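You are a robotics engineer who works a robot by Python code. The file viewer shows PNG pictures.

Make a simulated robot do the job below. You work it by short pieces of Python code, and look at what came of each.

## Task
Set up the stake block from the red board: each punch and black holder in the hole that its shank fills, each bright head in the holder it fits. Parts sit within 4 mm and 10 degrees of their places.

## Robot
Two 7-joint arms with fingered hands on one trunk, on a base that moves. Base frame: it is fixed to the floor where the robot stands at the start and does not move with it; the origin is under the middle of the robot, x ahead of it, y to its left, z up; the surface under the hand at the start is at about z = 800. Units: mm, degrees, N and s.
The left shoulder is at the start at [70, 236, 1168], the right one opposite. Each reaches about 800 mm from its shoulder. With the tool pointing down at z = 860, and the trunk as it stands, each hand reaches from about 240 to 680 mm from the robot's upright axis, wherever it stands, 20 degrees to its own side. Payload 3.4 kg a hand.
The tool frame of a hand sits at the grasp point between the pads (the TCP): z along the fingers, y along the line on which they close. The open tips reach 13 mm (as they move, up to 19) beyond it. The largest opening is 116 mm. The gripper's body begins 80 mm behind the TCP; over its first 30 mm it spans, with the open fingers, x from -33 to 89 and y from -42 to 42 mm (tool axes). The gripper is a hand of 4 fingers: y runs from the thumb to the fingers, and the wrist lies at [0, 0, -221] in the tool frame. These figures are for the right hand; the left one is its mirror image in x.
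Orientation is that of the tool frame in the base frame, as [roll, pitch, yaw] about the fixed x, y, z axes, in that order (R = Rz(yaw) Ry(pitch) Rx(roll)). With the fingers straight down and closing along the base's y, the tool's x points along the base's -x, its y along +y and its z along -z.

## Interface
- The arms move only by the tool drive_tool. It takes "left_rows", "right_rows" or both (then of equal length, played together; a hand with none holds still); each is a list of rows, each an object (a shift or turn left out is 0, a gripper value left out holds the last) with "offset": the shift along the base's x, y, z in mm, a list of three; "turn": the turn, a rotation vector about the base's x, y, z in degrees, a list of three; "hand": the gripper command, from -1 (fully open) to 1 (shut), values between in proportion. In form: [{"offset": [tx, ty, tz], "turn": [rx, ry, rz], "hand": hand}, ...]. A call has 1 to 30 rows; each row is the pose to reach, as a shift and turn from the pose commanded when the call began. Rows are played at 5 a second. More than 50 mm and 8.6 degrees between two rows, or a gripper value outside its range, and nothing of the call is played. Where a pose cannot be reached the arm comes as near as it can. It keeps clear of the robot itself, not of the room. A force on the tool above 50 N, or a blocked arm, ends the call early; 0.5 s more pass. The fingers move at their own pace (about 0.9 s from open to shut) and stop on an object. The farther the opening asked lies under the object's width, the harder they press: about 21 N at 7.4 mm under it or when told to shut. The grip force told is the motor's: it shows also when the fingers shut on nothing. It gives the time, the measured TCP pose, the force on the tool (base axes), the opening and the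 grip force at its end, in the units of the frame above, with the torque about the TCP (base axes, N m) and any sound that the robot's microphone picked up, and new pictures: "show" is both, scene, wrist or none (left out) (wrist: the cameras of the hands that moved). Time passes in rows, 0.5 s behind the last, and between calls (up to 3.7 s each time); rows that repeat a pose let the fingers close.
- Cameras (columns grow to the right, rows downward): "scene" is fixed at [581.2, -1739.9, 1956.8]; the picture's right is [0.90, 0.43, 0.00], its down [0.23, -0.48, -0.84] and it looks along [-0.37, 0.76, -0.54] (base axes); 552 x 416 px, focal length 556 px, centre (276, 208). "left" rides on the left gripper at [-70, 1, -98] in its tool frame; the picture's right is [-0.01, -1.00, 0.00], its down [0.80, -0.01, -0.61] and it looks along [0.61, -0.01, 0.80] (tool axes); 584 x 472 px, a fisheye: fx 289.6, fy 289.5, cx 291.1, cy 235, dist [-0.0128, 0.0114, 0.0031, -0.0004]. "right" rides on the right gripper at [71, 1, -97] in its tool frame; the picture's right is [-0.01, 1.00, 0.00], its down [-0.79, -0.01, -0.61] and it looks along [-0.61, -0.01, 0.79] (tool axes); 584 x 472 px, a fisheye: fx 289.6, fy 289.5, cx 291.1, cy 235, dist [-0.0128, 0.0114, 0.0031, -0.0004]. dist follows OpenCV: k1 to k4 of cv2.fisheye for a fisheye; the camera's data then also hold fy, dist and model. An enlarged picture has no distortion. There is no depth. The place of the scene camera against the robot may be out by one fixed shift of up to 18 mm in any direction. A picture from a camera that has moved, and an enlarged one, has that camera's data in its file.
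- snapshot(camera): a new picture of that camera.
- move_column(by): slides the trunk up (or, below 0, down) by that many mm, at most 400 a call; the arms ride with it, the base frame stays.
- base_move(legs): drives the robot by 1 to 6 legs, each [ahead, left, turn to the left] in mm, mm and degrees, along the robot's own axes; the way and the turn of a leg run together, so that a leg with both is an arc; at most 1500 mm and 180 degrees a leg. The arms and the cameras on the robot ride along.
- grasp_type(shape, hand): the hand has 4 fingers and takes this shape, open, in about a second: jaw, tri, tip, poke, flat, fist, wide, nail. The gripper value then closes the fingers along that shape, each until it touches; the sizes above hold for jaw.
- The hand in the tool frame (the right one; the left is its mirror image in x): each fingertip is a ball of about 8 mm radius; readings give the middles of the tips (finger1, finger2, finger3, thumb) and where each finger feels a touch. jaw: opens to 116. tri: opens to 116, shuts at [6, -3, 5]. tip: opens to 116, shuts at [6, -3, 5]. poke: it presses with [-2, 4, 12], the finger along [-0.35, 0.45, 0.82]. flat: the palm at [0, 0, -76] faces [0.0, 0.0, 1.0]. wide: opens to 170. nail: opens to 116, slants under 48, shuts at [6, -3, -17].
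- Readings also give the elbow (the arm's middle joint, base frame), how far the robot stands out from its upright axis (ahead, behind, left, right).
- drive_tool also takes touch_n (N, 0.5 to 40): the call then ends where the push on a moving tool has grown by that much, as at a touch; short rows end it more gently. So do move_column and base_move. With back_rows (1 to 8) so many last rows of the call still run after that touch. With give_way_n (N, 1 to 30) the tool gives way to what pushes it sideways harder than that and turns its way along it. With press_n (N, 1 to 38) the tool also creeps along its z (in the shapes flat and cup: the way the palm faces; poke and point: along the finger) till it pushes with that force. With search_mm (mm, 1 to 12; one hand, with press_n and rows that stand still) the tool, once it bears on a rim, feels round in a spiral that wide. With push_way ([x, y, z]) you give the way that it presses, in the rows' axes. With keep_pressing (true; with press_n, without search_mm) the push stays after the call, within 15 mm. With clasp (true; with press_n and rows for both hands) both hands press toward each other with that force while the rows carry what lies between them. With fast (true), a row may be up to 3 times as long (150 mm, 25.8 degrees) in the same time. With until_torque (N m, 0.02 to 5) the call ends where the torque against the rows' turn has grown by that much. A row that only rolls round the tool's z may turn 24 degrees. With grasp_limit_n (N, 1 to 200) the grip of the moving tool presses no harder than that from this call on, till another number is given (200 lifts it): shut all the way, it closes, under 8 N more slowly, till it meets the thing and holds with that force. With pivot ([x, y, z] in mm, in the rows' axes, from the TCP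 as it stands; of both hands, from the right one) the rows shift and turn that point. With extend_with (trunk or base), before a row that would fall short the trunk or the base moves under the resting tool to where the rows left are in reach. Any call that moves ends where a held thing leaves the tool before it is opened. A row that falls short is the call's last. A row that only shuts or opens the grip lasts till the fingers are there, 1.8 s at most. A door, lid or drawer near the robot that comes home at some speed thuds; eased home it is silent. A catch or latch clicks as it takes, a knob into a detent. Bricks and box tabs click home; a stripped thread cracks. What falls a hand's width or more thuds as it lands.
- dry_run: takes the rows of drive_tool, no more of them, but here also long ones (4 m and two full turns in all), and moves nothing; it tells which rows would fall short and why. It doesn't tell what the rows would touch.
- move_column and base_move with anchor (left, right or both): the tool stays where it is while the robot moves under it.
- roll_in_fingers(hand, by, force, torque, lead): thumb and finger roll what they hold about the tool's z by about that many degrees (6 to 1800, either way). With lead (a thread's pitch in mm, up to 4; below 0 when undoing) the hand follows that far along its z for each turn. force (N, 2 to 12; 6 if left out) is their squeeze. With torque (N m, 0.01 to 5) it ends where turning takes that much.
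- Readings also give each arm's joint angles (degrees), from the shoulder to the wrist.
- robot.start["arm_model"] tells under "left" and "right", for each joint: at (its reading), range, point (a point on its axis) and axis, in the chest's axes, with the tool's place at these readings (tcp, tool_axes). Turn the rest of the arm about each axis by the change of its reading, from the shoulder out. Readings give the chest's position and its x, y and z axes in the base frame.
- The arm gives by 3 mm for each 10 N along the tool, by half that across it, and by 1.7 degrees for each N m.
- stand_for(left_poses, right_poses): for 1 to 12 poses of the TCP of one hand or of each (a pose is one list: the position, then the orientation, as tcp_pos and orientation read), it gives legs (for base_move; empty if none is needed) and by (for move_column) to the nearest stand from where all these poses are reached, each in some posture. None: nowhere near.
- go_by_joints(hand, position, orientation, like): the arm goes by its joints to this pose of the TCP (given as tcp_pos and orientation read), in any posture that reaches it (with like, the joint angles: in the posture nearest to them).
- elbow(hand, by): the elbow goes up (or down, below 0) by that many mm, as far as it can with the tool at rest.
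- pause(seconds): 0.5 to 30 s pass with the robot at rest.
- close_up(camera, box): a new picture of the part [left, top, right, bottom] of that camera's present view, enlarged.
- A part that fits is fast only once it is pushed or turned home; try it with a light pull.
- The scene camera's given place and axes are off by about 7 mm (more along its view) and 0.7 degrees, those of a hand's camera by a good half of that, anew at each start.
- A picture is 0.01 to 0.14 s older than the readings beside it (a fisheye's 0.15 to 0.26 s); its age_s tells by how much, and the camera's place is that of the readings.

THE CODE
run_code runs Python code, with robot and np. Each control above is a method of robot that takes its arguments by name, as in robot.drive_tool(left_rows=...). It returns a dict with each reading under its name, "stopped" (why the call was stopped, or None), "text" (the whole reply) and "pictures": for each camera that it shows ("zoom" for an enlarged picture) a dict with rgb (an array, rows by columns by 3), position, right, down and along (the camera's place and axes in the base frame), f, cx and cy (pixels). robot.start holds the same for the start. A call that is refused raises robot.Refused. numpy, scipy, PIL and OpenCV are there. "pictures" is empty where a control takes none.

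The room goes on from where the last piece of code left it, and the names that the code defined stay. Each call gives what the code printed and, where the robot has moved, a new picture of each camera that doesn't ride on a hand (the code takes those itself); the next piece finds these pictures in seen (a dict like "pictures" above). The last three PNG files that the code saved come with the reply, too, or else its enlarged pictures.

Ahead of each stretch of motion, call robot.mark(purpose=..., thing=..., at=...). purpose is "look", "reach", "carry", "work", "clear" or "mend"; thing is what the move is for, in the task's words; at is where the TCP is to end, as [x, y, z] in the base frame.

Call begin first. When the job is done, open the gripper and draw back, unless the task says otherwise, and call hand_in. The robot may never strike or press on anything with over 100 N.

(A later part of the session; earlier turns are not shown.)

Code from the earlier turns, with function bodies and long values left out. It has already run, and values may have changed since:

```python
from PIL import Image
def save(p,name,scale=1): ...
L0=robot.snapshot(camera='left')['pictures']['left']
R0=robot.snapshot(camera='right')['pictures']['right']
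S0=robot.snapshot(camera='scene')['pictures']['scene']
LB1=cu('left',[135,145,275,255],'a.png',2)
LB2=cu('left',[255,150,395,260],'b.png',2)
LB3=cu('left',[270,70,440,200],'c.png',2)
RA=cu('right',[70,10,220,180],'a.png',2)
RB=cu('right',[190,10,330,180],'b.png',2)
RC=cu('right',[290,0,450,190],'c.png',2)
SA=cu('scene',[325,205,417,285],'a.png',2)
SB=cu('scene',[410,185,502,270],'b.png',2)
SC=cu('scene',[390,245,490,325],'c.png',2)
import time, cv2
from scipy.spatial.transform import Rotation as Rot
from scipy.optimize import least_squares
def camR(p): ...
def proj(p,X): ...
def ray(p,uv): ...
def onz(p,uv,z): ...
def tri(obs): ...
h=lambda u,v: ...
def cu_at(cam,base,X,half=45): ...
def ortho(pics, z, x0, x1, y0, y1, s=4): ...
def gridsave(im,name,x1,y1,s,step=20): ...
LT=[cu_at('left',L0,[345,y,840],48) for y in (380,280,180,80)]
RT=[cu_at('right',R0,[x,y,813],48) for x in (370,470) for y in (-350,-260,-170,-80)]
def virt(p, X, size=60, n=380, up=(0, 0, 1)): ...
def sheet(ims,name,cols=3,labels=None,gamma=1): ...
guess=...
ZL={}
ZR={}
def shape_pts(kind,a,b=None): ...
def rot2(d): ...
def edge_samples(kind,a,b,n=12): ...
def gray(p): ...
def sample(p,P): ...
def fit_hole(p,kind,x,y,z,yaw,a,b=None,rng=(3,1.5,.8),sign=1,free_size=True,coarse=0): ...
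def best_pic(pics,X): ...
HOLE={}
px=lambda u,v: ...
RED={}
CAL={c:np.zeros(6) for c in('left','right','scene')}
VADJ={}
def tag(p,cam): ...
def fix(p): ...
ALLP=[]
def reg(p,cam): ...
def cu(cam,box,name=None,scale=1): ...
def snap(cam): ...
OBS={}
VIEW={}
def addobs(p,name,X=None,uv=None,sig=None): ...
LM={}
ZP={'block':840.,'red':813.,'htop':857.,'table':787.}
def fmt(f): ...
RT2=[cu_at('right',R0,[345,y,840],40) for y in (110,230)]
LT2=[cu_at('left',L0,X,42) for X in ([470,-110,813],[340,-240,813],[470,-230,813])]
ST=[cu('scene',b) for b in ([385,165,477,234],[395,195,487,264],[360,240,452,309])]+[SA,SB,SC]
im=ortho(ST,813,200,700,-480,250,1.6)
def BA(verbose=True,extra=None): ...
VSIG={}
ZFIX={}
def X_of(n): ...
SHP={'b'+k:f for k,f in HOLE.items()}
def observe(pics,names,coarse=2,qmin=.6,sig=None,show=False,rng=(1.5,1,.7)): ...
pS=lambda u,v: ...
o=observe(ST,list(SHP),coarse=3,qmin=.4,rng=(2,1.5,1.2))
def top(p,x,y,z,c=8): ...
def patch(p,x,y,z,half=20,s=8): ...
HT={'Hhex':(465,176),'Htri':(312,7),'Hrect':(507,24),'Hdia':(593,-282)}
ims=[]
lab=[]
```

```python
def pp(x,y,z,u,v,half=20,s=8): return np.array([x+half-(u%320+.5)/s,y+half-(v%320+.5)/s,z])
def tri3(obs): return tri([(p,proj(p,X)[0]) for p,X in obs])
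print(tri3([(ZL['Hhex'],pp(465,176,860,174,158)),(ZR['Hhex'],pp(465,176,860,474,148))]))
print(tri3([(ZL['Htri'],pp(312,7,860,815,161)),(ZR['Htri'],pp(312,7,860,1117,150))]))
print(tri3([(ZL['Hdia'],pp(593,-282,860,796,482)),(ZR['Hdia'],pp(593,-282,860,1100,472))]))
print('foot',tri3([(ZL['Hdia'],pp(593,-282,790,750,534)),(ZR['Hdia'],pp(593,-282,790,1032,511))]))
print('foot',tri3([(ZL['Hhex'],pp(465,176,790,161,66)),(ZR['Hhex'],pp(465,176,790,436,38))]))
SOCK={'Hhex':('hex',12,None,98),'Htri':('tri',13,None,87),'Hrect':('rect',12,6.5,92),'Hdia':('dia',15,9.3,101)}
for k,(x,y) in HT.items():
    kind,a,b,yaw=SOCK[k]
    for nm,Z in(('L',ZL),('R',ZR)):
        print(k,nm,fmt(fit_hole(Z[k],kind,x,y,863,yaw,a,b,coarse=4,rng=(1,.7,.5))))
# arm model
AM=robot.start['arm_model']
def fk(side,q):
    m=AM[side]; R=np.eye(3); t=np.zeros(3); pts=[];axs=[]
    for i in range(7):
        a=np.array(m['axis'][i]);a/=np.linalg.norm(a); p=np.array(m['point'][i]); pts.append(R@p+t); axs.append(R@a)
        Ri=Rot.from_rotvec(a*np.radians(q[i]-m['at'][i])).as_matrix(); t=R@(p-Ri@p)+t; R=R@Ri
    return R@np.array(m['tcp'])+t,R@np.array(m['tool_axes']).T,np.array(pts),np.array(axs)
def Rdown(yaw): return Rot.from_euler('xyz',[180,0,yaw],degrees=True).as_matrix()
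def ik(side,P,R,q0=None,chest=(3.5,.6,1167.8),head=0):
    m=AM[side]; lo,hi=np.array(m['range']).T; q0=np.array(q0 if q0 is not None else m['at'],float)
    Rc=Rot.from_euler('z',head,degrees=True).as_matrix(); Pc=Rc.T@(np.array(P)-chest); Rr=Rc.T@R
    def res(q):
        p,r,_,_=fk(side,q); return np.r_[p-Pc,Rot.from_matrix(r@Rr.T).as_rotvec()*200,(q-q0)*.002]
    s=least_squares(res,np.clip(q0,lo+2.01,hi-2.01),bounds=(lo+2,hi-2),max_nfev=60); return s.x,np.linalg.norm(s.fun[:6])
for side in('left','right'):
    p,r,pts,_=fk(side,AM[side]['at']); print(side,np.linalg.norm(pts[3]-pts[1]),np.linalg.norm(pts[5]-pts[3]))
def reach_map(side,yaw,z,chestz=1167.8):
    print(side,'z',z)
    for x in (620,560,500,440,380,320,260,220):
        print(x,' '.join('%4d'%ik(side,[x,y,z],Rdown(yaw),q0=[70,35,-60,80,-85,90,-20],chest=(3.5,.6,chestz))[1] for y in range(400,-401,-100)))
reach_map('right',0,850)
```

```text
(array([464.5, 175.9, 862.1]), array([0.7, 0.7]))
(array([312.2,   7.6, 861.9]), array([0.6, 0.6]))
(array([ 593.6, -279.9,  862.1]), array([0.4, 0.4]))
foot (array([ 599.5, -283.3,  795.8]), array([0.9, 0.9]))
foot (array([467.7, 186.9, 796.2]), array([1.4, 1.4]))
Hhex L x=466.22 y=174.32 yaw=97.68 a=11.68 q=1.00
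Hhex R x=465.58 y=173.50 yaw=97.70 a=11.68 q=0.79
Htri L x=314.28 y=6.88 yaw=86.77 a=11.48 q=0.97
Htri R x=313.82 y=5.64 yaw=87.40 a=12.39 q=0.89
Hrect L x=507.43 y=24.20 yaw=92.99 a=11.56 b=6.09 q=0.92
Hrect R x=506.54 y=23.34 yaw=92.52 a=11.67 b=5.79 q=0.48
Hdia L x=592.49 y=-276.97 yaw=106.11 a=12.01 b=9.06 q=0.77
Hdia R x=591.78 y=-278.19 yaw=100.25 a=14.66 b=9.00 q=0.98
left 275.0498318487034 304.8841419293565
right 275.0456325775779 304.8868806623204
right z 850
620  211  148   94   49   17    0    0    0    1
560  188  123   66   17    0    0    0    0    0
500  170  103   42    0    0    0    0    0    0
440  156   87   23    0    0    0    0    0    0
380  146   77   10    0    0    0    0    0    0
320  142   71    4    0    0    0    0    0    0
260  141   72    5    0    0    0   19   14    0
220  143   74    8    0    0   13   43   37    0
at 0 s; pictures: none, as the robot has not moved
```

```python
ZP['table']=796.;ZP['htop']=862.
a=cu('left',[520,230,584,350],'a.png',1.6)
b=cu('scene',[415,125,495,205],'b.png',2)
c=cu('scene',[455,60,535,160],'c.png',2)
print(robot.start['text'])
```

```text
time_s: 0.0
left_tcp_pos: [509.8, 183.5, 1109.6]
left_orientation: [-180.0, -0.1, 179.9]
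left_contact_force: [-0.5, -0.2, 0.7]
left_ft_torque: [0.01, 0.02, 0.01]
left_opening: 116.0
left_gripper_force: 0.0
left_shape: jaw
left_fingertips: [[-19.3, 65.3, 5.3], [19.0, 66.1, 4.6], [18.6, -65.9, 4.4], [-18.8, -65.7, 5.0]]
left_joint angles: [96.5, 35.8, -69.3, 83.7, -87.2, 114.8, -40.5]
left_elbow: [305.6, 375.4, 1204.2]
right_tcp_pos: [435.6, -145.7, 1083.2]
right_orientation: [179.9, -0.1, -180.0]
right_contact_force: [-0.4, -0.2, -0.1]
right_ft_torque: [0.02, 0.02, -0.03]
right_opening: 115.7
right_gripper_force: 0.1
right_shape: jaw
right_fingertips: [[18.6, 66.4, 5.0], [-18.9, 65.8, 5.1], [-18.3, -66.0, 5.1], [19.4, -66.3, 5.3]]
right_joint angles: [88.2, 38.8, -63.0, 105.1, -84.4, 115.2, 157.2]
right_elbow: [297.8, -384.7, 1174.5]
trunk travel left (down, up): [-675.0, 265.0]
robot x, y, heading: [1.6, 0.5, -0.1]
stands out: [604.0, 263.0, 449.0, 460.0]
chest position: [3.5, 0.6, 1167.8]
chest axes: [[1.0, 0.0, -0.0031], [0.0, 1.0, 0.0], [0.0031, 0.0, 1.0]]
at 0 s; pictures: a.png, b.png, c.png
```

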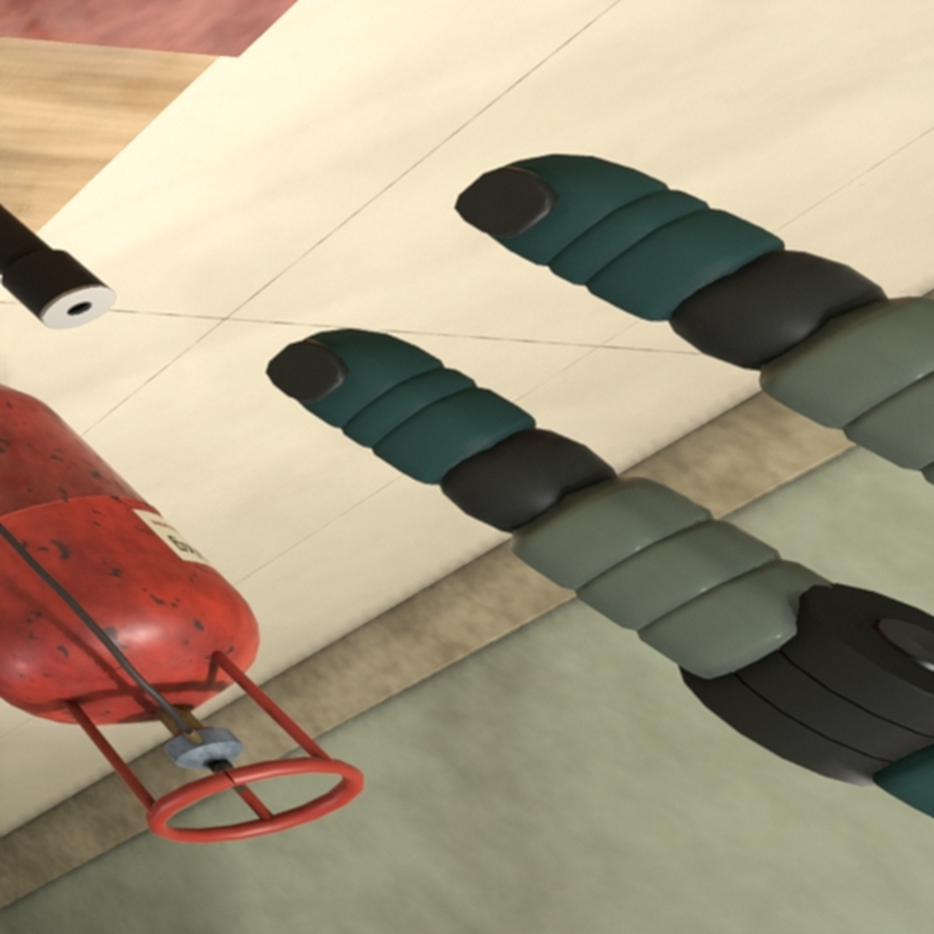

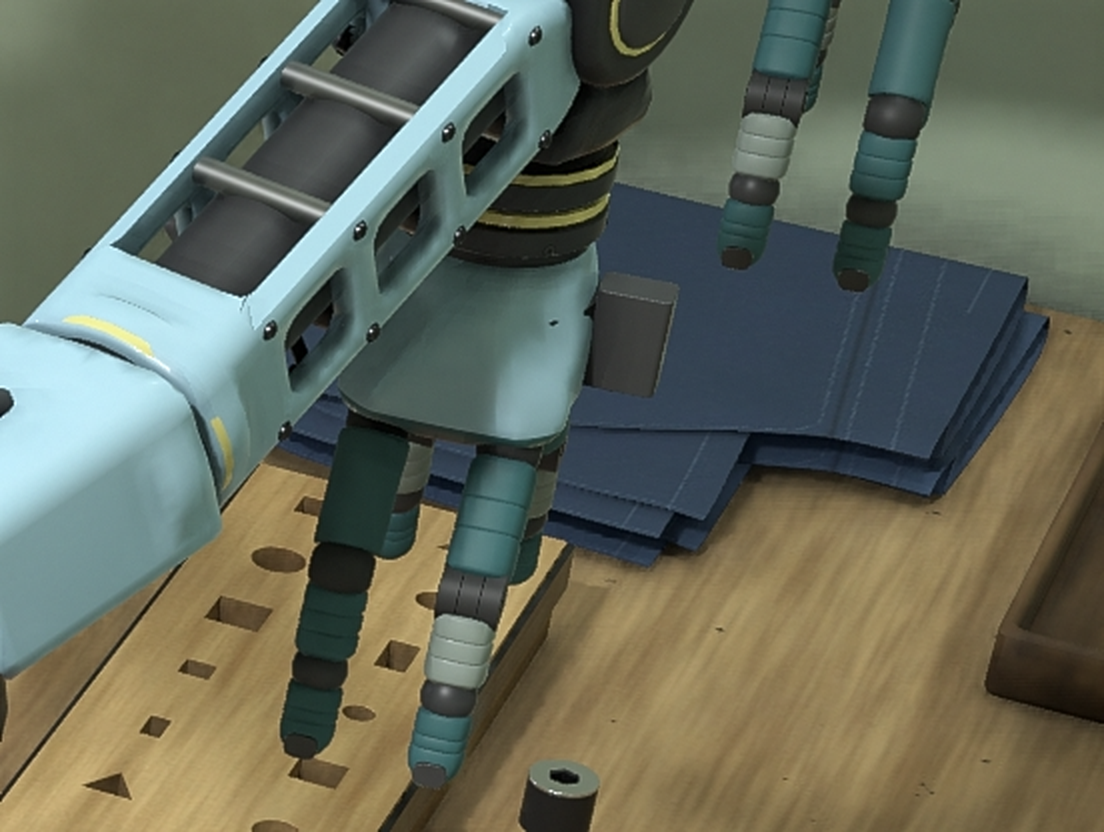

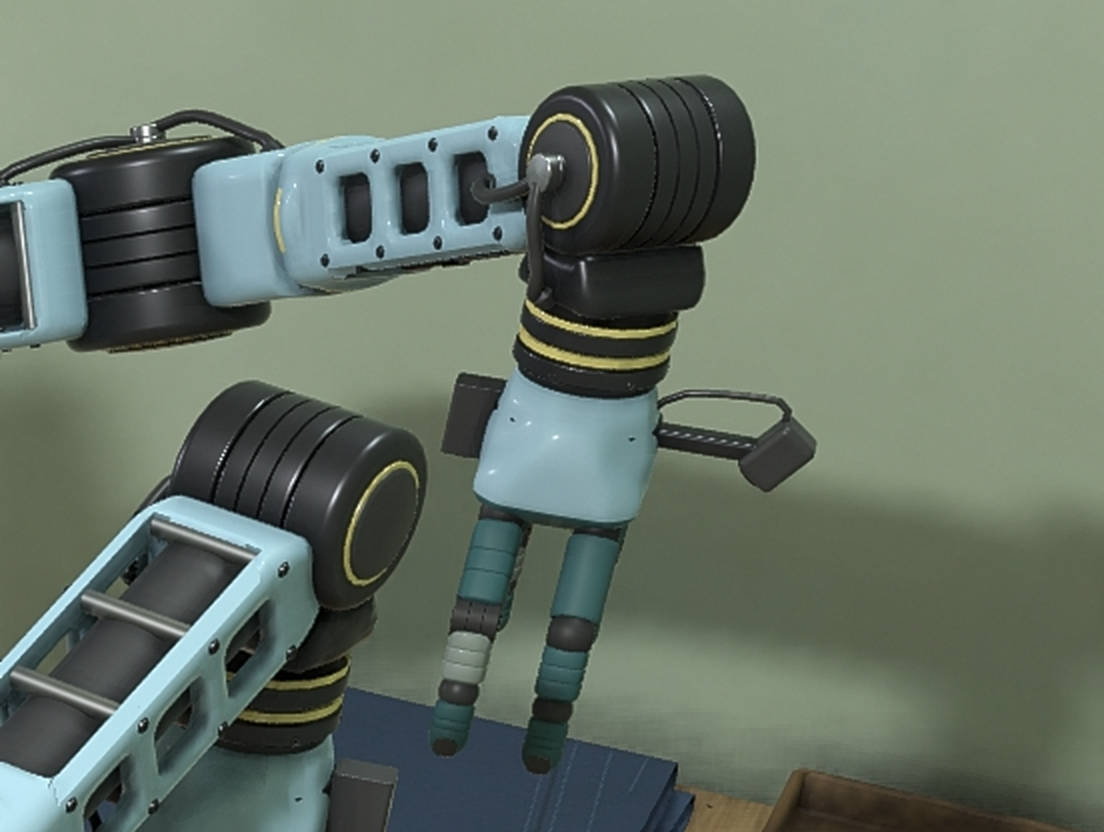

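```python
# red grid
r0=X_of('rhT');r6=X_of('rO4');ev=(r6-r0)/6; eu=(X_of('rR2')-X_of('rhT'))/2; print(r0,ev,eu)
G=lambda i,j:(r0+i*eu+j*ev)[:2]
PUN={'O1':G(1,0),'T1':G(1,2),'O2':G(1,3),'S3':G(1,4),'O3':G(1,6),'R1':G(2,1),'S2':G(2,4),'S1':G(2,5)}
print(PUN)
def ruler(v,x,y,z0,z1,st=10):
    im=v['rgb'].copy()
    for z in np.arange(z0,z1+.1,st):
        u=proj(v,[x,y,z])[0]; cv2.circle(im,(int(round(u[0])),int(round(u[1]))),1,(0,255,255),-1); cv2.putText(im,str(int(z)),(int(u[0])+70,int(u[1])+4),0,.35,(0,255,255),1)
    return im
ims=[]
for k,g in PUN.items():
    p=best_pic([SB,SC],[*g,850]); ims.append(ruler(virt(p,[*g,852],95),*g,816,896))
sheet(ims,'a.png',4,list(PUN),.8)
# feet of things in the scene pictures
for k,p,uv in(('Hround',SA,(202,738)),('egg',SA,(447,429)),('flat',SA,(627,241)),('dome',SB,(633,458)),('ball',SB,(762,710)),('cyl',SB,(628,768)),('cone',SC,(960,414)),('Hsq',SC,(850,705))):
    guess[k]=onz(p,h(*uv),796)[0][:2]; print(k,guess[k])
ims=[];ks=['egg','flat','dome','ball','cyl','cone','Hsq','Hround']
ZS={}
for k in ks:
    g=guess[k]; uv=proj(S0,[*g,820])[0]; ZS[k]=cu('scene',[uv[0]-23,uv[1]-17,uv[0]+23,uv[1]+17]); ims.append(ruler(virt(ZS[k],[*g,820 if k[0]!='H' else 830],60 if k[0]!='H' else 80),*g,796,866,5))
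sheet(ims,'b.png',4,ks,.9)
```

```text
[356.4 -38.5 815.9] [ -5.9 -57.9   0. ] [75.9 -7.8  0. ]
{'O1': array([432.4, -46.3]), 'T1': array([ 420.6, -162.2]), 'O2': array([ 414.7, -220.1]), 'S3': array([ 408.8, -278.1]), 'O3': array([ 397. , -393.9]), 'R1': array([ 502.4, -112. ]), 'S2': array([ 484.8, -285.8]), 'S1': array([ 478.9, -343.8])}
Hround [ 188.9 -370.3]
egg [ 208.8 -179. ]
flat [232.5 -42.5]
dome [524.   71.8]
ball [589.6 -68.6]
cyl [ 552.3 -123. ]
cone [ 615.1 -215.9]
Hsq [ 604.1 -364.6]
at 0 s; pictures: a.png, b.png
```

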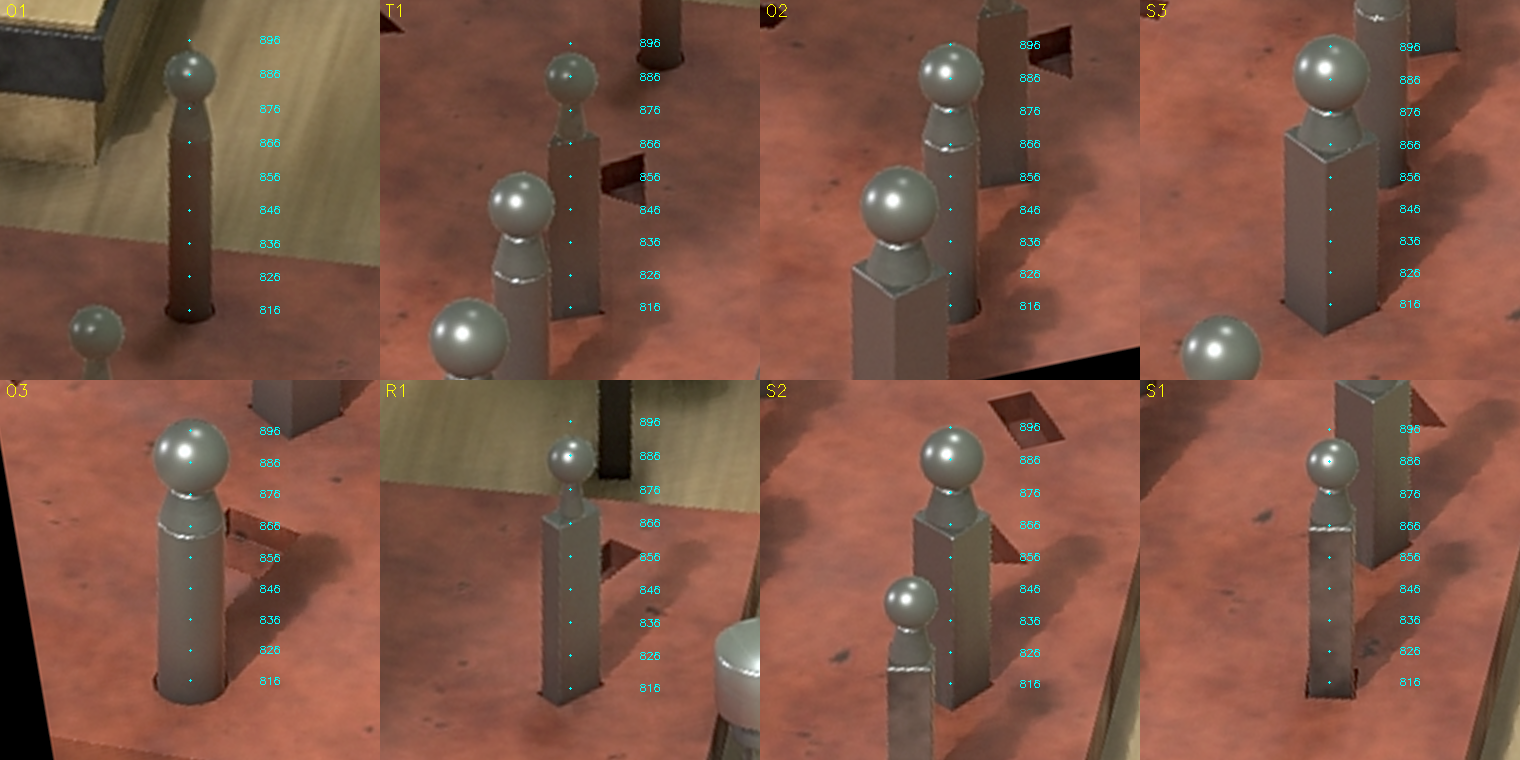

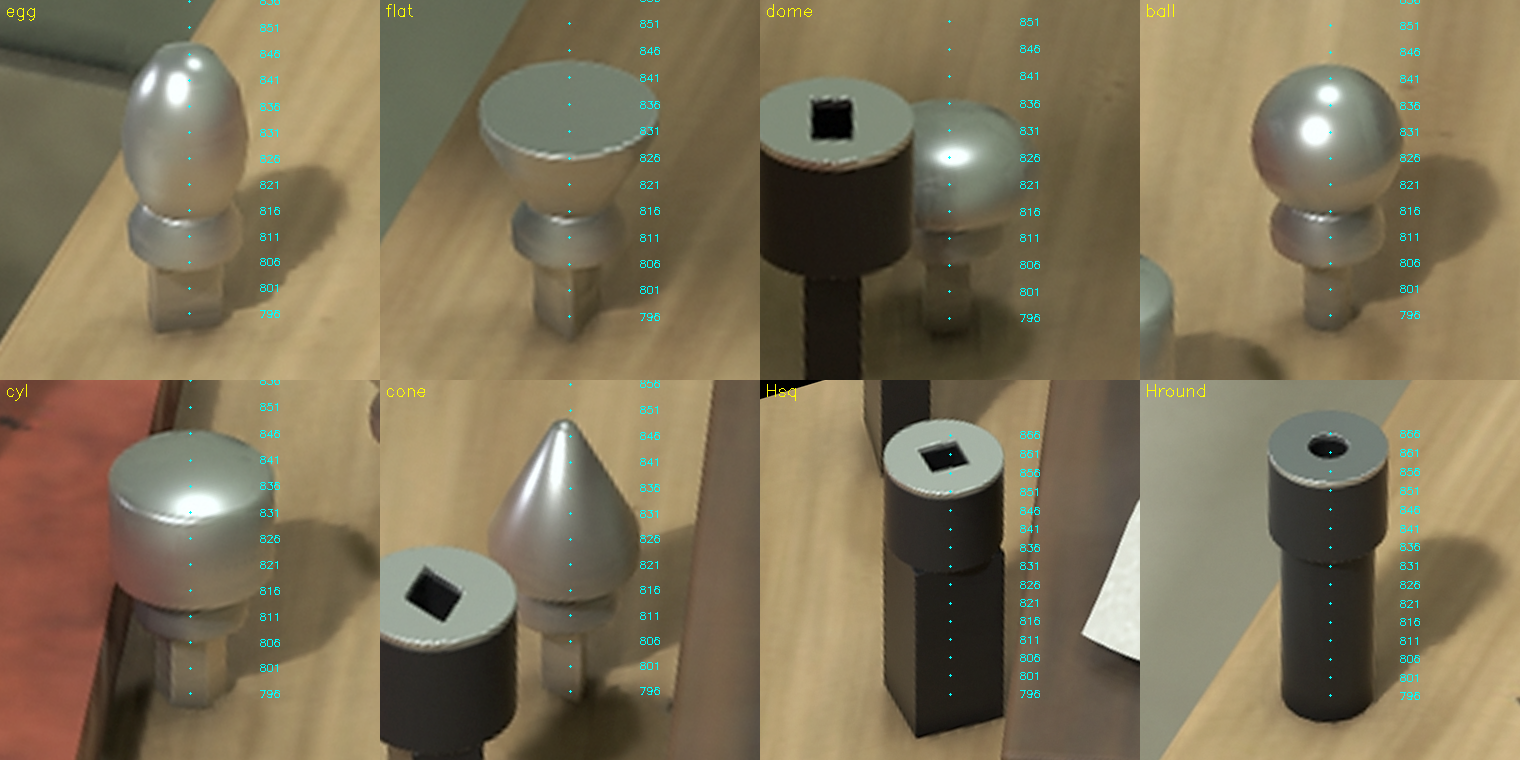

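```python
ST8={}  # last readings
def upd(r):
    for k,v in r.items():
        if k not in('pictures','text'): ST8[k]=v
    return r
upd(robot.start)
def tcp(side): return np.array(ST8[side+'_tcp_pos'],float),Rot.from_euler('xyz',ST8[side+'_orientation'],degrees=True).as_matrix()
GX={'left':-19.,'right':19.}
def Rpsi(side,psi): return Rdown(psi+(180 if side=='left' else 0))
def pinch(side):
    P,R=tcp(side); return P+R@[GX[side],0,0]
def psi_of(side):
    P,R=tcp(side); v=R@[np.sign(GX[side]),0,0]; return np.degrees(np.arctan2(v[1],v[0]))
def hand_of(op): return float(np.clip(1-op/58.,-1,1))
def status(side):
    P,R=tcp(side)
    with np.printoptions(precision=2): print(side,'t',ST8['time_s'],'pinch',pinch(side),'psi %.2f'%psi_of(side),'z-axis tilt',np.degrees(R[:2,2]),'F',ST8[side+'_contact_force'],'open',ST8[side+'_opening'],'grip',ST8[side+'_gripper_force'],'stopped',ST8.get('stopped'),'\n   q',ST8[side+'_joint angles'],'tips',ST8[side+'_fingertips'])
from scipy.interpolate import PchipInterpolator
def plan(side,way,dpsi=0,Rgoal=None,op=None,vmax=45,wmax=8,turn_span=(0,1),op_span=(0,.7),n=None,op0=None,smooth=True):
    """rows that lead the pinch point through the way points; dpsi is the turn about z; the tool ends upright (or at Rgoal)"""
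    P0,R0=tcp(side); g=np.array([GX[side],0,0]); W=np.array([P0+R0@g]+[np.array(w,float) for w in way])
    if Rgoal is None: Rgoal=Rpsi(side,psi_of(side)+dpsi)
    tilt=Rot.from_matrix(Rot.from_euler('z',-dpsi,degrees=True).as_matrix()@Rgoal@R0.T).as_rotvec()
    L=np.r_[0,np.cumsum(np.maximum(np.linalg.norm(np.diff(W,axis=0),axis=1),1e-3)**.7)]; L/=L[-1]
    f=PchipInterpolator(L,W) if len(W)>2 else (lambda s:W[0]+np.outer(s,W[1]-W[0]))
    ss=np.linspace(0,1,400); Pp=f(ss); sm=lambda x:(lambda u:u*u*(3-2*u)*.5+u*.5)(np.clip(x,0,1))
    A=np.r_[0,np.cumsum(np.linalg.norm(np.diff(Pp,axis=0),axis=1)+1e-6)]; A/=A[-1]
    fr=sm((A-turn_span[0])/(turn_span[1]-turn_span[0]))
    cost=np.r_[0,np.cumsum(np.maximum(np.linalg.norm(np.diff(Pp,axis=0),axis=1)/vmax,np.abs(np.diff(fr)*dpsi)/wmax)+1e-9)]
    T=cost[-1]; ramp=1.5 if smooth else 0.01
    N=n or max(1,int(np.ceil(T+ramp*(1 if T>1 else 0))))
    t=np.linspace(0,N,1000); rr=min(max(N-T,.01),2.5,N/2); v=np.minimum(1,np.minimum(t,N-t)/rr+1e-6); c=np.cumsum(v); c=(c-c[0])/(c[-1]-c[0])*T
    rows=[]; o0=op0 if op0 is not None else OPC[side]
    for i in range(1,N+1):
        s=np.interp(np.interp(i,t,c),cost,ss); a=np.interp(s,ss,A); k=np.interp(s,ss,fr) if i<N else 1.
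        dR=Rot.from_euler('z',dpsi*k,degrees=True)*Rot.from_rotvec(tilt*min(1,a*1.5))
        p=(f(np.array([s]))[0] if i<N else W[-1])-dR.as_matrix()@R0@g
        row=dict(offset=[float(x) for x in p-P0],turn=[float(x) for x in np.degrees(dR.as_rotvec())])
        if op is not None: row['hand']=hand_of(o0+(op-o0)*np.clip((a-op_span[0])/(op_span[1]-op_span[0]),0,1))
        rows.append(row)
    return rows
OPC={'left':116.,'right':116.}
def drive(side,rows,**kw):
    r=upd(robot.drive_tool(**{side+'_rows':rows},**kw))
    for w in rows:
        if 'hand' in w: OPC[side]=58*(1-w['hand'])
    if r['stopped']: print('STOPPED',r['stopped'])
    LAST[0]=r; return r
LAST=[None]
def tcp_for(side,p,psi): return [float(x) for x in np.array(p,float)-Rpsi(side,psi)@[GX[side],0,0]]
def mark(purpose,thing,side,p,psi): robot.mark(purpose=purpose,thing=thing,at=tcp_for(side,p,psi))
PART={'Hhex':dict(x=465.2,y=175.2,yaw=7.7)}
mark('reach','black holder with the hex socket','left',[465.2,175.2,855],0)
r=upd(robot.grasp_type(shape='tip',hand='left')); print(r['text'])
rows=plan('left',[[466,175.2,915]],dpsi=-psi_of('left'),op=40); print(rows)
print(robot.dry_run(left_rows=rows)['text'])
```

```text
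time_s: 0.9
left_tcp_pos: [509.8, 184.0, 1110.1]
left_orientation: [-180.0, -0.1, 179.9]
left_contact_force: [-0.3, -0.2, 1.0]
left_ft_torque: [-0.01, 0.0, -0.02]
left_opening: 116.0
left_gripper_force: 0.1
left_shape: tip
left_fingertips: [[-19.3, 65.3, 5.3], [19.0, 66.1, 4.6], [18.6, -65.9, 4.4], [-18.8, -65.7, 5.0]]
left_joint angles: [96.5, 35.8, -69.2, 83.6, -87.2, 114.9, -40.6]
left_elbow: [305.6, 375.4, 1204.2]
right_tcp_pos: [435.8, -145.3, 1083.4]
right_orientation: [179.9, -0.1, -180.0]
right_contact_force: [0.5, 0.3, 0.8]
right_ft_torque: [-0.01, -0.02, 0.02]
right_opening: 115.7
right_gripper_force: 0.1
right_shape: jaw
right_fingertips: [[18.6, 66.4, 5.0], [-18.9, 65.8, 5.1], [-18.3, -66.0, 5.1], [19.4, -66.3, 5.3]]
right_joint angles: [88.2, 38.6, -63.1, 104.9, -84.4, 115.3, 157.2]
right_elbow: [297.8, -384.7, 1174.5]
trunk travel left (down, up): [-675.0, 265.0]
robot x, y, heading: [1.6, 0.5, -0.1]
stands out: [604.0, 263.0, 449.0, 460.0]
chest position: [3.5, 0.7, 1167.8]
chest axes: [[1.0, 0.0, -0.0031], [0.0, 1.0, -0.0001], [0.0031, 0.0001, 1.0]]
[{'offset': [-2.8409030694457442, -0.39743662606451835, -8.826541048908439], 'turn': [-1.1691514961928816e-05, -0.0067855801300871705, 0.0025596079424944408], 'hand': -0.9153193997814726}, {'offset': [-11.323970502008422, -1.5852300894034101, -35.18299992402672], 'turn': [-4.406620159759717e-05, -0.02704763982936532, 0.013306805597240193], 'hand': -0.6624592199437587}, {'offset': [-24.559437866250846, -3.440587075733532, -76.30493474961781], 'turn': [-8.369104453720649e-05, -0.05866097449064306, 0.03651343956461255], 'hand': -0.2679411292133933}, {'offset': [-38.337139645445006, -5.37295170568089, -119.111592110777], 'turn': [-0.00010893812361273988, -0.09156949673795281, 0.0636731092776], 'hand': 0.14273995382827565},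 {'offset': [-51.555119265440965, -7.225847243934055, -160.17157228482176], 'turn': [-9.877541450591957e-05, -0.09999996078241129, 0.08681168295137957], 'hand': 0.31034482758620685}, {'offset': [-59.998636940825975, -8.408095490957322, -186.39851056993302], 'turn': [-8.946568632413695e-05, -0.09999997204017513, 0.0974798491748701], 'hand': 0.31034482758620685}, {'offset': [-62.80000000000001, -8.800000000000011, -195.0999999999999], 'turn': [-8.726646258568767e-05, -0.09999997461521118, 0.09999997461520493], 'hand': 0.31034482758620685}]
every row is in reach
left fingertips at the last pose, as now bent (base frame): [[463.0, 241.0, 912.0], [425.0, 241.0, 912.0], [426.0, 109.0, 912.0], [464.0, 109.0, 912.0]]
at 1 s; pictures: scene
```

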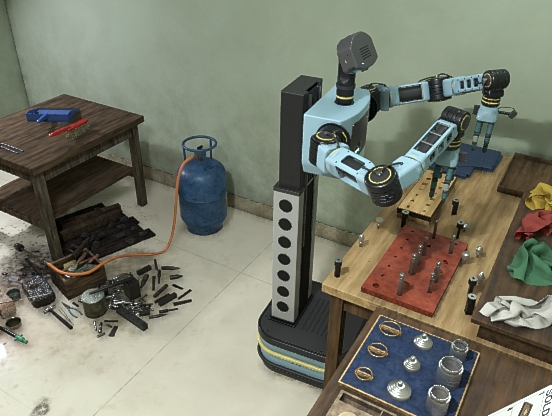

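```python
r=drive('left',rows); status('left')
F=snap('left'); save(F,'a.png',1.5)
```

```text
left t 3.6 pinch [463.9  176.97 917.97] psi -0.10 z-axis tilt [-0.1  0. ] F [-0.3, -0.2, -0.1] open 38.2 grip 0.2 stopped None 
   q [86.1, 49.8, -90.3, 110.3, -93.6, 87.7, -29.5] tips [[-19.1, 27.8, 5.3], [18.5, 27.9, 5.0], [18.6, -27.7, 5.1], [-18.8, -27.6, 5.0]]
at 4 s; pictures: scene, a.png
```

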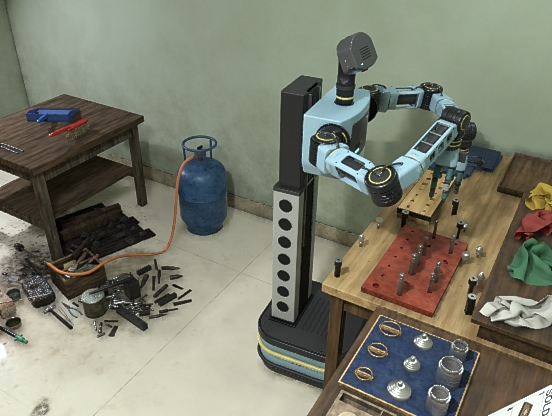

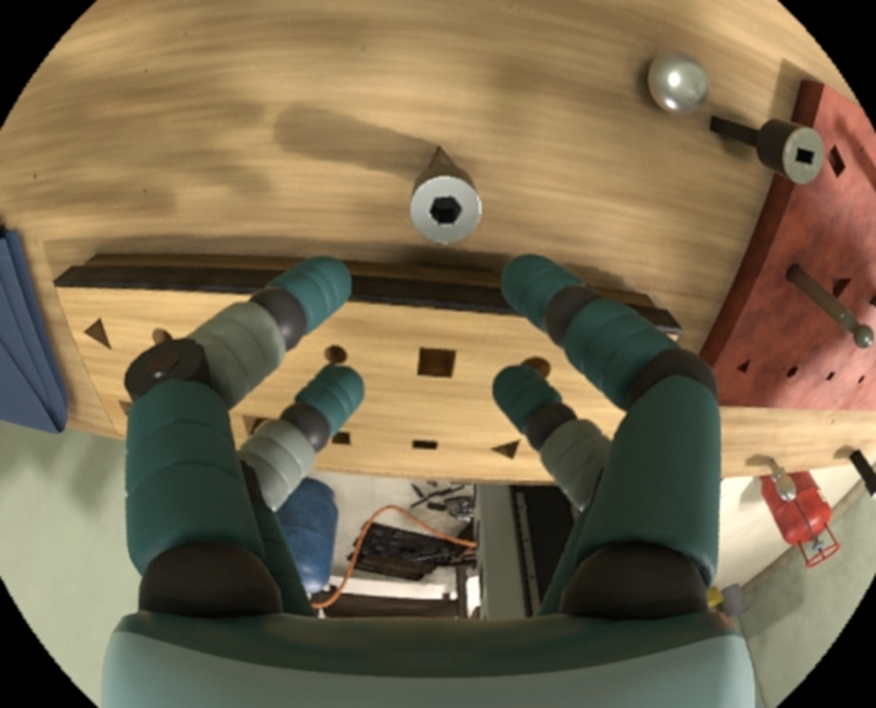

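```python
PT={}
def tiles(cam,F,pts,half=50): return [cu_at(cam,F,X,half) for X in pts]
T1_=tiles('left',F,[[465,175,850],X_of('bS3')*.5+X_of('bR1')*.5,X_of('bT3'),X_of('rhX'),[507,24,850],[524,72,815],[232,-42,815]],45)
o=observe(T1_[1:4],['bS3','bR1','bO1','bT2','bT3','rhT','rhX','rhS','rhO','rT3'],coarse=4,show=True)
SHP['Hhex']=dict(kind='hex',yaw=97.7,a=11.68,b=None); LM['Hhex']=[465.5,175,'htop']
SHP['Hrect']=dict(kind='rect',yaw=92.9,a=11.6,b=6.0); LM['Hrect']=[507,24,'htop']
SHP['Htri']=dict(kind='tri',yaw=87,a=12,b=None); LM['Htri']=[313,7,'htop']
for n in('Hhex','Hrect','Htri'):
    observe([ZL[n]],[n],coarse=3,sig=8e-4,rng=(1,.7,.5),show=True)
    if n!='Hrect': observe([ZR[n]],[n],coarse=3,sig=8e-4,rng=(1,.7,.5),show=True)
observe([T1_[0]],['Hhex'],coarse=4,sig=1e-3,rng=(1,.7,.5),show=True); observe([T1_[4]],['Hrect'],coarse=4,sig=1e-3,rng=(1,.7,.5),show=True)
BA(); print({n:X_of(n) for n in('Hhex','Hrect','Htri')})
FR=snap('right'); z=cu_at('right',FR,[450,177,940],45)
sheet([virt(z,[450,177,940],150,500)['rgb'],virt(T1_[5],[524,72,815],60,500)['rgb'],virt(T1_[6],[232,-42,815],70,500)['rgb']],'a.png')
```

```text
bS3 x=379.95 y=176.65 z=840.06 yaw=84.05 a=18.20 q=1.00
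bR1 x=317.92 y=183.14 z=840.06 yaw=84.24 a=15.03 b=7.83 q=1.00
bT3 x=400.41 y=377.76 z=840.06 yaw=84.10 a=24.40 q=0.83
rhT x=355.95 y=-39.40 z=815.90 yaw=99.39 a=14.14 q=0.97
rhX x=350.03 y=-97.45 z=815.90 yaw=3.50 a=12.95 q=0.90
rhS x=344.05 y=-155.67 z=815.90 yaw=79.05 a=9.17 q=0.75
rhO x=338.16 y=-213.66 z=815.90 yaw=0.00 a=9.24 q=0.33
rT3 x=426.10 y=-105.29 z=815.90 yaw=66.07 a=25.39 q=0.83
Hhex x=465.89 y=174.29 z=862.00 yaw=97.77 a=11.68 q=1.00
Hhex x=465.88 y=174.48 z=862.00 yaw=97.58 a=11.68 q=0.78
Hrect x=507.23 y=23.73 z=862.00 yaw=93.01 a=11.60 b=6.00 q=0.92
Htri x=313.52 y=6.28 z=862.00 yaw=86.88 a=12.00 q=0.83
Htri x=313.69 y=6.04 z=862.00 yaw=86.66 a=12.00 q=0.86
Hhex x=465.93 y=174.03 z=862.00 yaw=97.29 a=11.68 q=1.00
Hrect x=507.12 y=22.40 z=862.00 yaw=92.81 a=11.60 b=6.00 q=1.00
left [-0.63 -1.26  3.73  0.22  0.17  0.3 ] sd [1.8  1.84 1.79 0.08 0.1  0.12]
right [-0.61  3.31 -2.8   0.04  0.32 -0.14] sd [1.78 1.8  1.79 0.12 0.11 0.12]
scene [ 6.96 11.6   3.32  0.22  1.06 -0.09] sd [5.27 3.37 4.82 0.1  0.15 0.13]
{'block': 841.0, 'red': 817.0, 'htop': 862.9, 'table': 796.0} rms 0.3 view rms [0.06 0.02 0.01 0.02 0.02 0.02] bad []
{'Hhex': array([465.8, 173.6, 862.9]), 'Hrect': array([507. ,  23.3, 862.9]), 'Htri': array([314. ,   5.7, 862.9])}
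at 4 s; pictures: a.png
```

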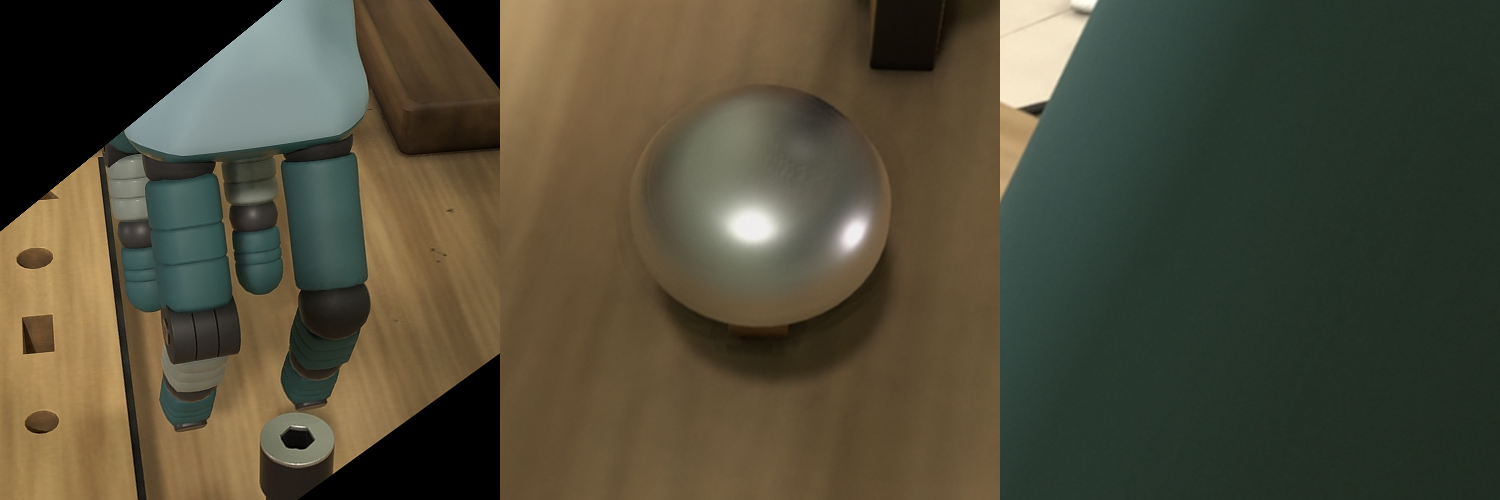

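```python
def plane_view(pics,O,U,V,u0,u1,v0,v1,s):
    us=u0+(np.arange(int((u1-u0)*s))+.5)/s; vs=v0+(np.arange(int((v1-v0)*s))+.5)/s
    A,B=np.meshgrid(us,vs); P=np.array(O)+A.reshape(-1,1)*np.array(U)+B.reshape(-1,1)*np.array(V)
    out=np.zeros(A.shape+(3,),np.uint8); best=np.full(A.shape,-1.)
    for p in pics:
        uv=proj(p,P).reshape(A.shape+(2,)).astype(np.float32); H,W=p['rgb'].shape[:2]
        m=np.minimum(np.minimum(uv[...,0],W-1-uv[...,0]),np.minimum(uv[...,1],H-1-uv[...,1]))
        if p.get('model')=='fisheye': m=np.minimum(m,0.5)
        im=cv2.remap(p['rgb'],uv[...,0],uv[...,1],cv2.INTER_CUBIC); k=(m>best)&(m>0); out[k]=im[k]; best[k]=m[k]
    return out
def draw_sphere(im,p,C,r,col=(255,255,0)):
    a=C-p['position']; D=np.linalg.norm(a); a/=D; e1=np.cross(a,[0.1,0.2,1]);e1/=np.linalg.norm(e1);e2=np.cross(a,e1)
    t=np.linspace(0,2*np.pi,40)[:,None]; Q=C-a*r*r/D+r*np.sqrt(1-r*r/D/D)*(np.cos(t)*e1+np.sin(t)*e2)
    for u in proj(p,Q): cv2.circle(im,(int(round(u[0])),int(round(u[1]))),1,col,-1)
P,R=tcp('left'); Z1=cu('left',[185,150,405,300])
im=plane_view([Z1,F],P+R@[-19,0,0],-R[:,1],-R[:,2],-70,70,-25,85,6)
for y in range(-60,61,10):
    for z in range(-80,21,10): cv2.circle(im,(int((70-y)*6),int((25-z)*6)),2,(255,255,0) if y and z else (255,0,0),-1)
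Image.fromarray(im).save('a.png')
v=dict(Z1); v['rgb']=cv2.resize(Z1['rgb'],None,fx=2,fy=2,interpolation=cv2.INTER_CUBIC); v['f']*=2; v['cx']=v['cx']*2+.5; v['cy']=v['cy']*2+.5
for t in ST8['left_fingertips']: draw_sphere(v['rgb'],v,P+R@t,8)
Image.fromarray(v['rgb'][150:950]).save('b.png')
```

```text
at 4 s; pictures: a.png, b.png
```

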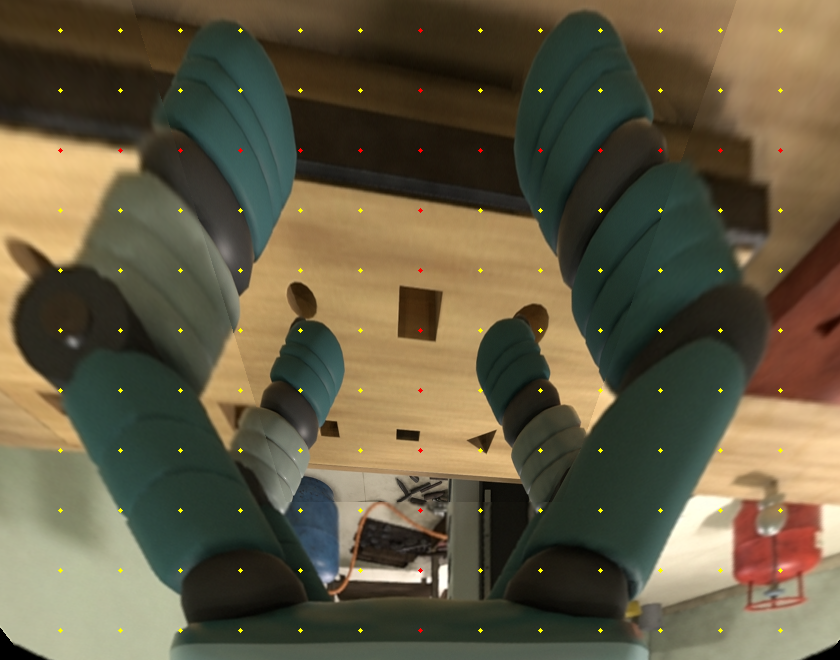

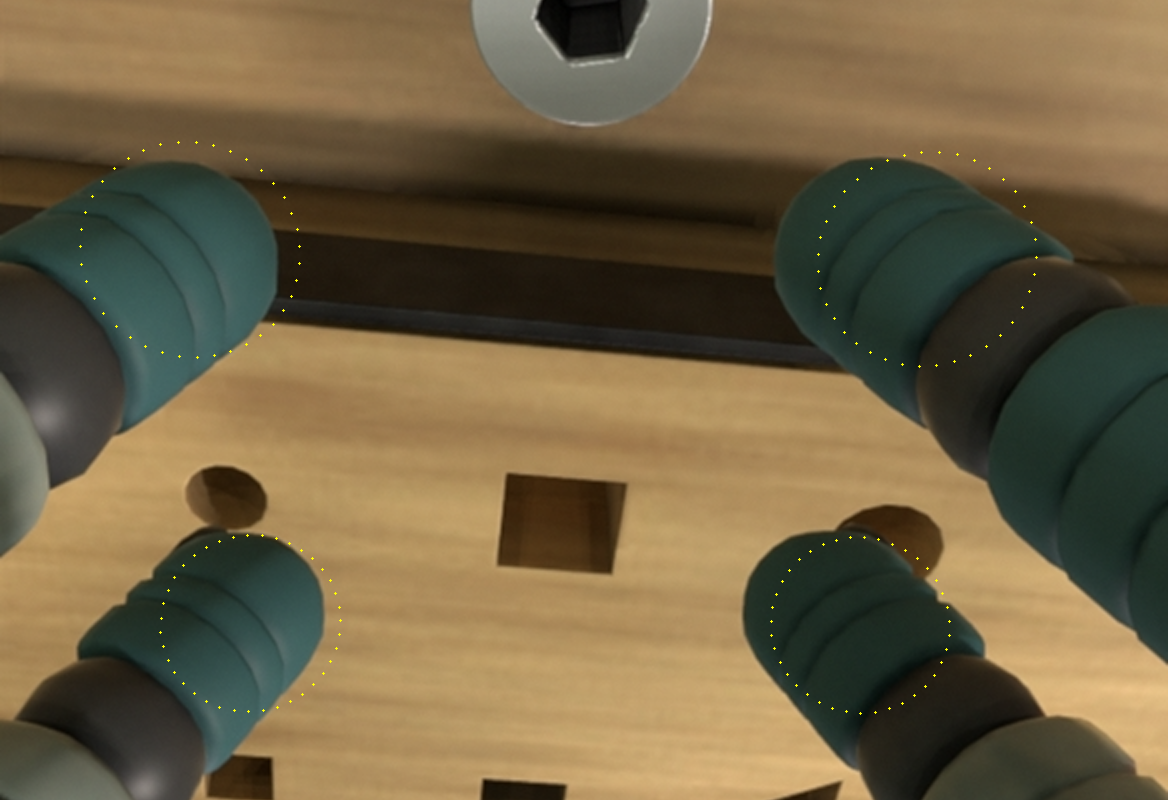

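```python
TOOLOBS=[]
def add_tool(p,side,Xt,uv,su,sv):
    P,R=tcp(side); d=ray(p,uv)[0]@camR(p)
    TOOLOBS.append((side,R.T@(p['pos0']-P),R.T@p['R0'],np.array(Xt,float),d,su,sv))
def tool_res(C,cams):
    out=[]
    for side,c0,R0t,Xt,d,su,sv in TOOLOBS:
        c=C[cams.index(side)]; Rc=R0t@Rot.from_rotvec(np.radians(c[3:])).as_matrix(); v=Rc.T@(Xt-c0-R0t@c[:3]); D=np.linalg.norm(v); e=v-d*D
        e2=np.cross(d,[1,0,0]); out+=[e[0]/su,e@e2/sv]
    return out
def BA(verbose=True):
    from scipy.sparse import lil_matrix
    names=sorted({n for _,n in OBS}); vids=sorted({v for v,_ in OBS},key=str); zk=list(ZP); cams=list(CAL)
    ni={n:i for i,n in enumerate(names)}; vi={v:i for i,v in enumerate(vids)}
    O=list(OBS.items()); on=np.array([ni[k[1]] for k,_ in O]); ov=np.array([vi[k[0]] for k,_ in O])
    D=np.array([v[0] for _,v in O]); SG=np.array([v[1] for _,v in O]); lz=np.array([zk.index(LM[n][2]) for n in names])
    vc=np.array([cams.index(VIEW[v][0]) for v in vids]); P0=np.array([VIEW[v][1] for v in vids]); R0_=np.array([VIEW[v][2] for v in vids])
    e1=np.cross(D,[0,1,0.01]); e1/=np.linalg.norm(e1,axis=1)[:,None]; e2=np.cross(D,e1)
    pri=np.array([[2.5]*3+[.25]*3,[2.5]*3+[.25]*3,[12]*3+[.5]*3]); vp=np.array([VSIG.get(v,[.25]*3+[.06]*3) for v in vids])
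    x0=np.r_[np.concatenate([CAL[c] for c in cams]),[ZP[k] for k in zk],np.array([LM[n][:2] for n in names]).ravel(),np.array([VADJ.get(v,np.zeros(6)) for v in vids]).ravel()]
    def un(x): a=18+len(zk); b=a+2*len(names); return x[:18].reshape(3,6),x[18:a],x[a:b].reshape(-1,2),x[b:].reshape(-1,6)
    L00=un(x0)[2].ravel().copy()
    def res(x):
        C,Z,L,V=un(x); c=C[vc]+V; R=R0_@Rot.from_rotvec(np.radians(c[:,3:])).as_matrix(); P=P0+np.einsum('nij,nj->ni',R0_,c[:,:3])
        X=np.c_[L,Z[lz]]; d=np.einsum('nji,nj->ni',R[ov],X[on]-P[ov]); d/=np.linalg.norm(d,axis=1)[:,None]
        r=np.r_[(d*e1).sum(1)/SG,(d*e2).sum(1)/SG]; r=np.sign(r)*np.sqrt(4*np.log1p(r*r/4))
        ex=[(Z[zk.index(k)]-z)/s for k,(z,s) in ZFIX.items()]
        return np.r_[r,(C/pri).ravel(),(V/vp).ravel(),(Z-x0[18:18+len(zk)])*.01,(L.ravel()-L00)*.002,ex,tool_res(C,cams)]
    s=least_squares(res,x0,max_nfev=40); C,Z,L,V=un(s.x)
    for c,v in zip(cams,C): CAL[c]=v.copy()
    for k,v in zip(zk,Z): ZP[k]=float(v)
    for n,v in zip(names,L): LM[n][:2]=[float(v[0]),float(v[1])]
    for v,a in zip(vids,V): VADJ[v]=a.copy()
    for p in ALLP: fix(p)
    n=len(O); r=np.hypot(s.fun[:n],s.fun[n:2*n]); sd=np.sqrt(np.diag(np.linalg.pinv(s.jac.T@s.jac)))
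    if verbose:
        with np.printoptions(precision=2):
            for i,c in enumerate(cams[:2]): print(c,CAL[c],'sd',sd[6*i:6*i+6])
            print({k:round(v,1) for k,v in ZP.items()},'rms',r.mean().round(2),'view rms',np.sqrt((V**2).mean(0)),'bad',[(O[i][0][0][0],O[i][0][1],round(float(r[i]),1)) for i in np.where(r>3)[0]][:12],'tool',np.array(tool_res(C,cams)))
add_tool(Z1,'left',[-19,0,5],proj(Z1,P+R@[-19,0,5])[0]+np.array([-32.5,16])/2,.3,1.2)
add_tool(Z1,'left',[19,0,5],proj(Z1,P+R@[19,0,5])[0]+np.array([-22.5,0])/2,.3,1.2)
BA(); print({n:X_of(n) for n in('Hhex','Hrect','Htri','bT3')})
```

```text
left [ 1.62 -1.74  3.36  0.22  0.14  0.33] sd [0.29 0.79 1.73 0.08 0.1  0.12]
right [-2.5   3.58 -2.5   0.04  0.3  -0.1 ] sd [0.77 1.73 1.19 0.12 0.11 0.12]
{'block': 841.1, 'red': 817.1, 'htop': 863.0, 'table': 796.0} rms 0.3 view rms [0.09 0.02 0.03 0.02 0.02 0.02] bad [] tool [ 0.67 -0.54 -0.47  0.39]
{'Hhex': array([466.5, 171.5, 863. ]), 'Hrect': array([507.5,  21.2, 863. ]), 'Htri': array([314.6,   3.7, 863. ]), 'bT3': array([401.3, 373.3, 841.1])}
at 4 s; pictures: none, as the robot has not moved
```

```python
tgt=[466.5,171.5,861]
rows=plan('left',[[466.5,171.6,885],tgt],dpsi=-psi_of('left'),vmax=25)
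r=drive('left',rows); status('left')
F=snap('left'); Z1=cu('left',[215,130,375,280],'a.png',1.2)
```

```text
left t 4.8 pinch [467.3  170.27 860.03] psi -0.10 z-axis tilt [-0.2  0. ] F [0.2, 0.0, -1.0] open 38.6 grip 0.0 stopped None 
   q [80.4, 47.2, -93.6, 106.9, -99.4, 81.8, -29.4] tips [[-19.1, 27.8, 5.3], [18.5, 27.9, 5.0], [18.6, -27.7, 5.1], [-18.8, -27.6, 5.0]]
at 5 s; pictures: scene, a.png
```

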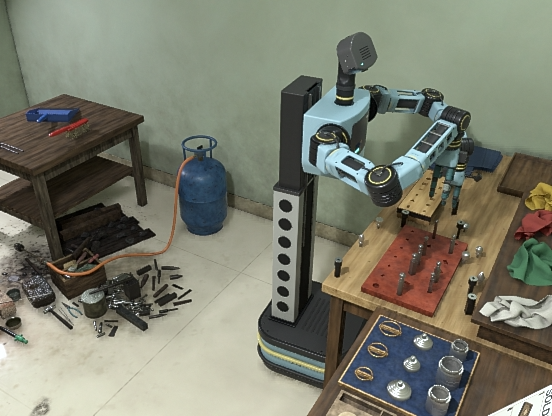

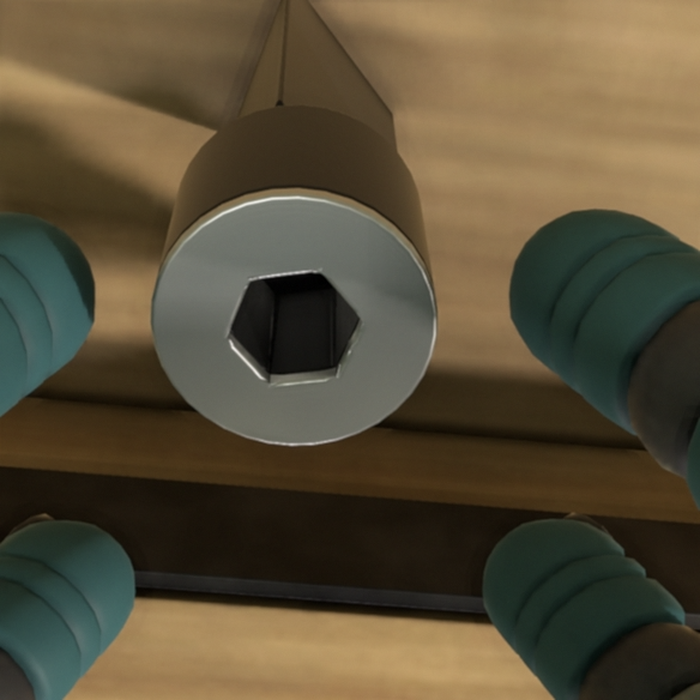

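```python
r=robot.snapshot(camera='left'); print([k for k in r]); print(r.get('left_tcp_pos'),ST8['left_tcp_pos'],r['pictures']['left']['position'],F['pos0'],Z1['pos0'])
observe([Z1],['Hhex'],coarse=3,sig=1.5e-3,rng=(1,.7,.5),show=True)
print(robot.dry_run(left_rows=[dict(offset=[0,0,0])])['text'])
```

```text
['stopped', 'text', 'taken', 'pictures']
None [448.3, 170.3, 860.1] [517.5 170.8 955.6] [517.5 170.8 955.6] [517.5 170.8 955.6]
Hhex x=466.28 y=171.70 z=863.01 yaw=97.41 a=11.68 q=0.82
every row is in reach
left fingertips at the last pose, as now bent (base frame): [[466.0, 198.0, 855.0], [428.0, 198.0, 855.0], [428.0, 142.0, 855.0], [466.0, 143.0, 855.0]]
at 5 s; pictures: scene
```

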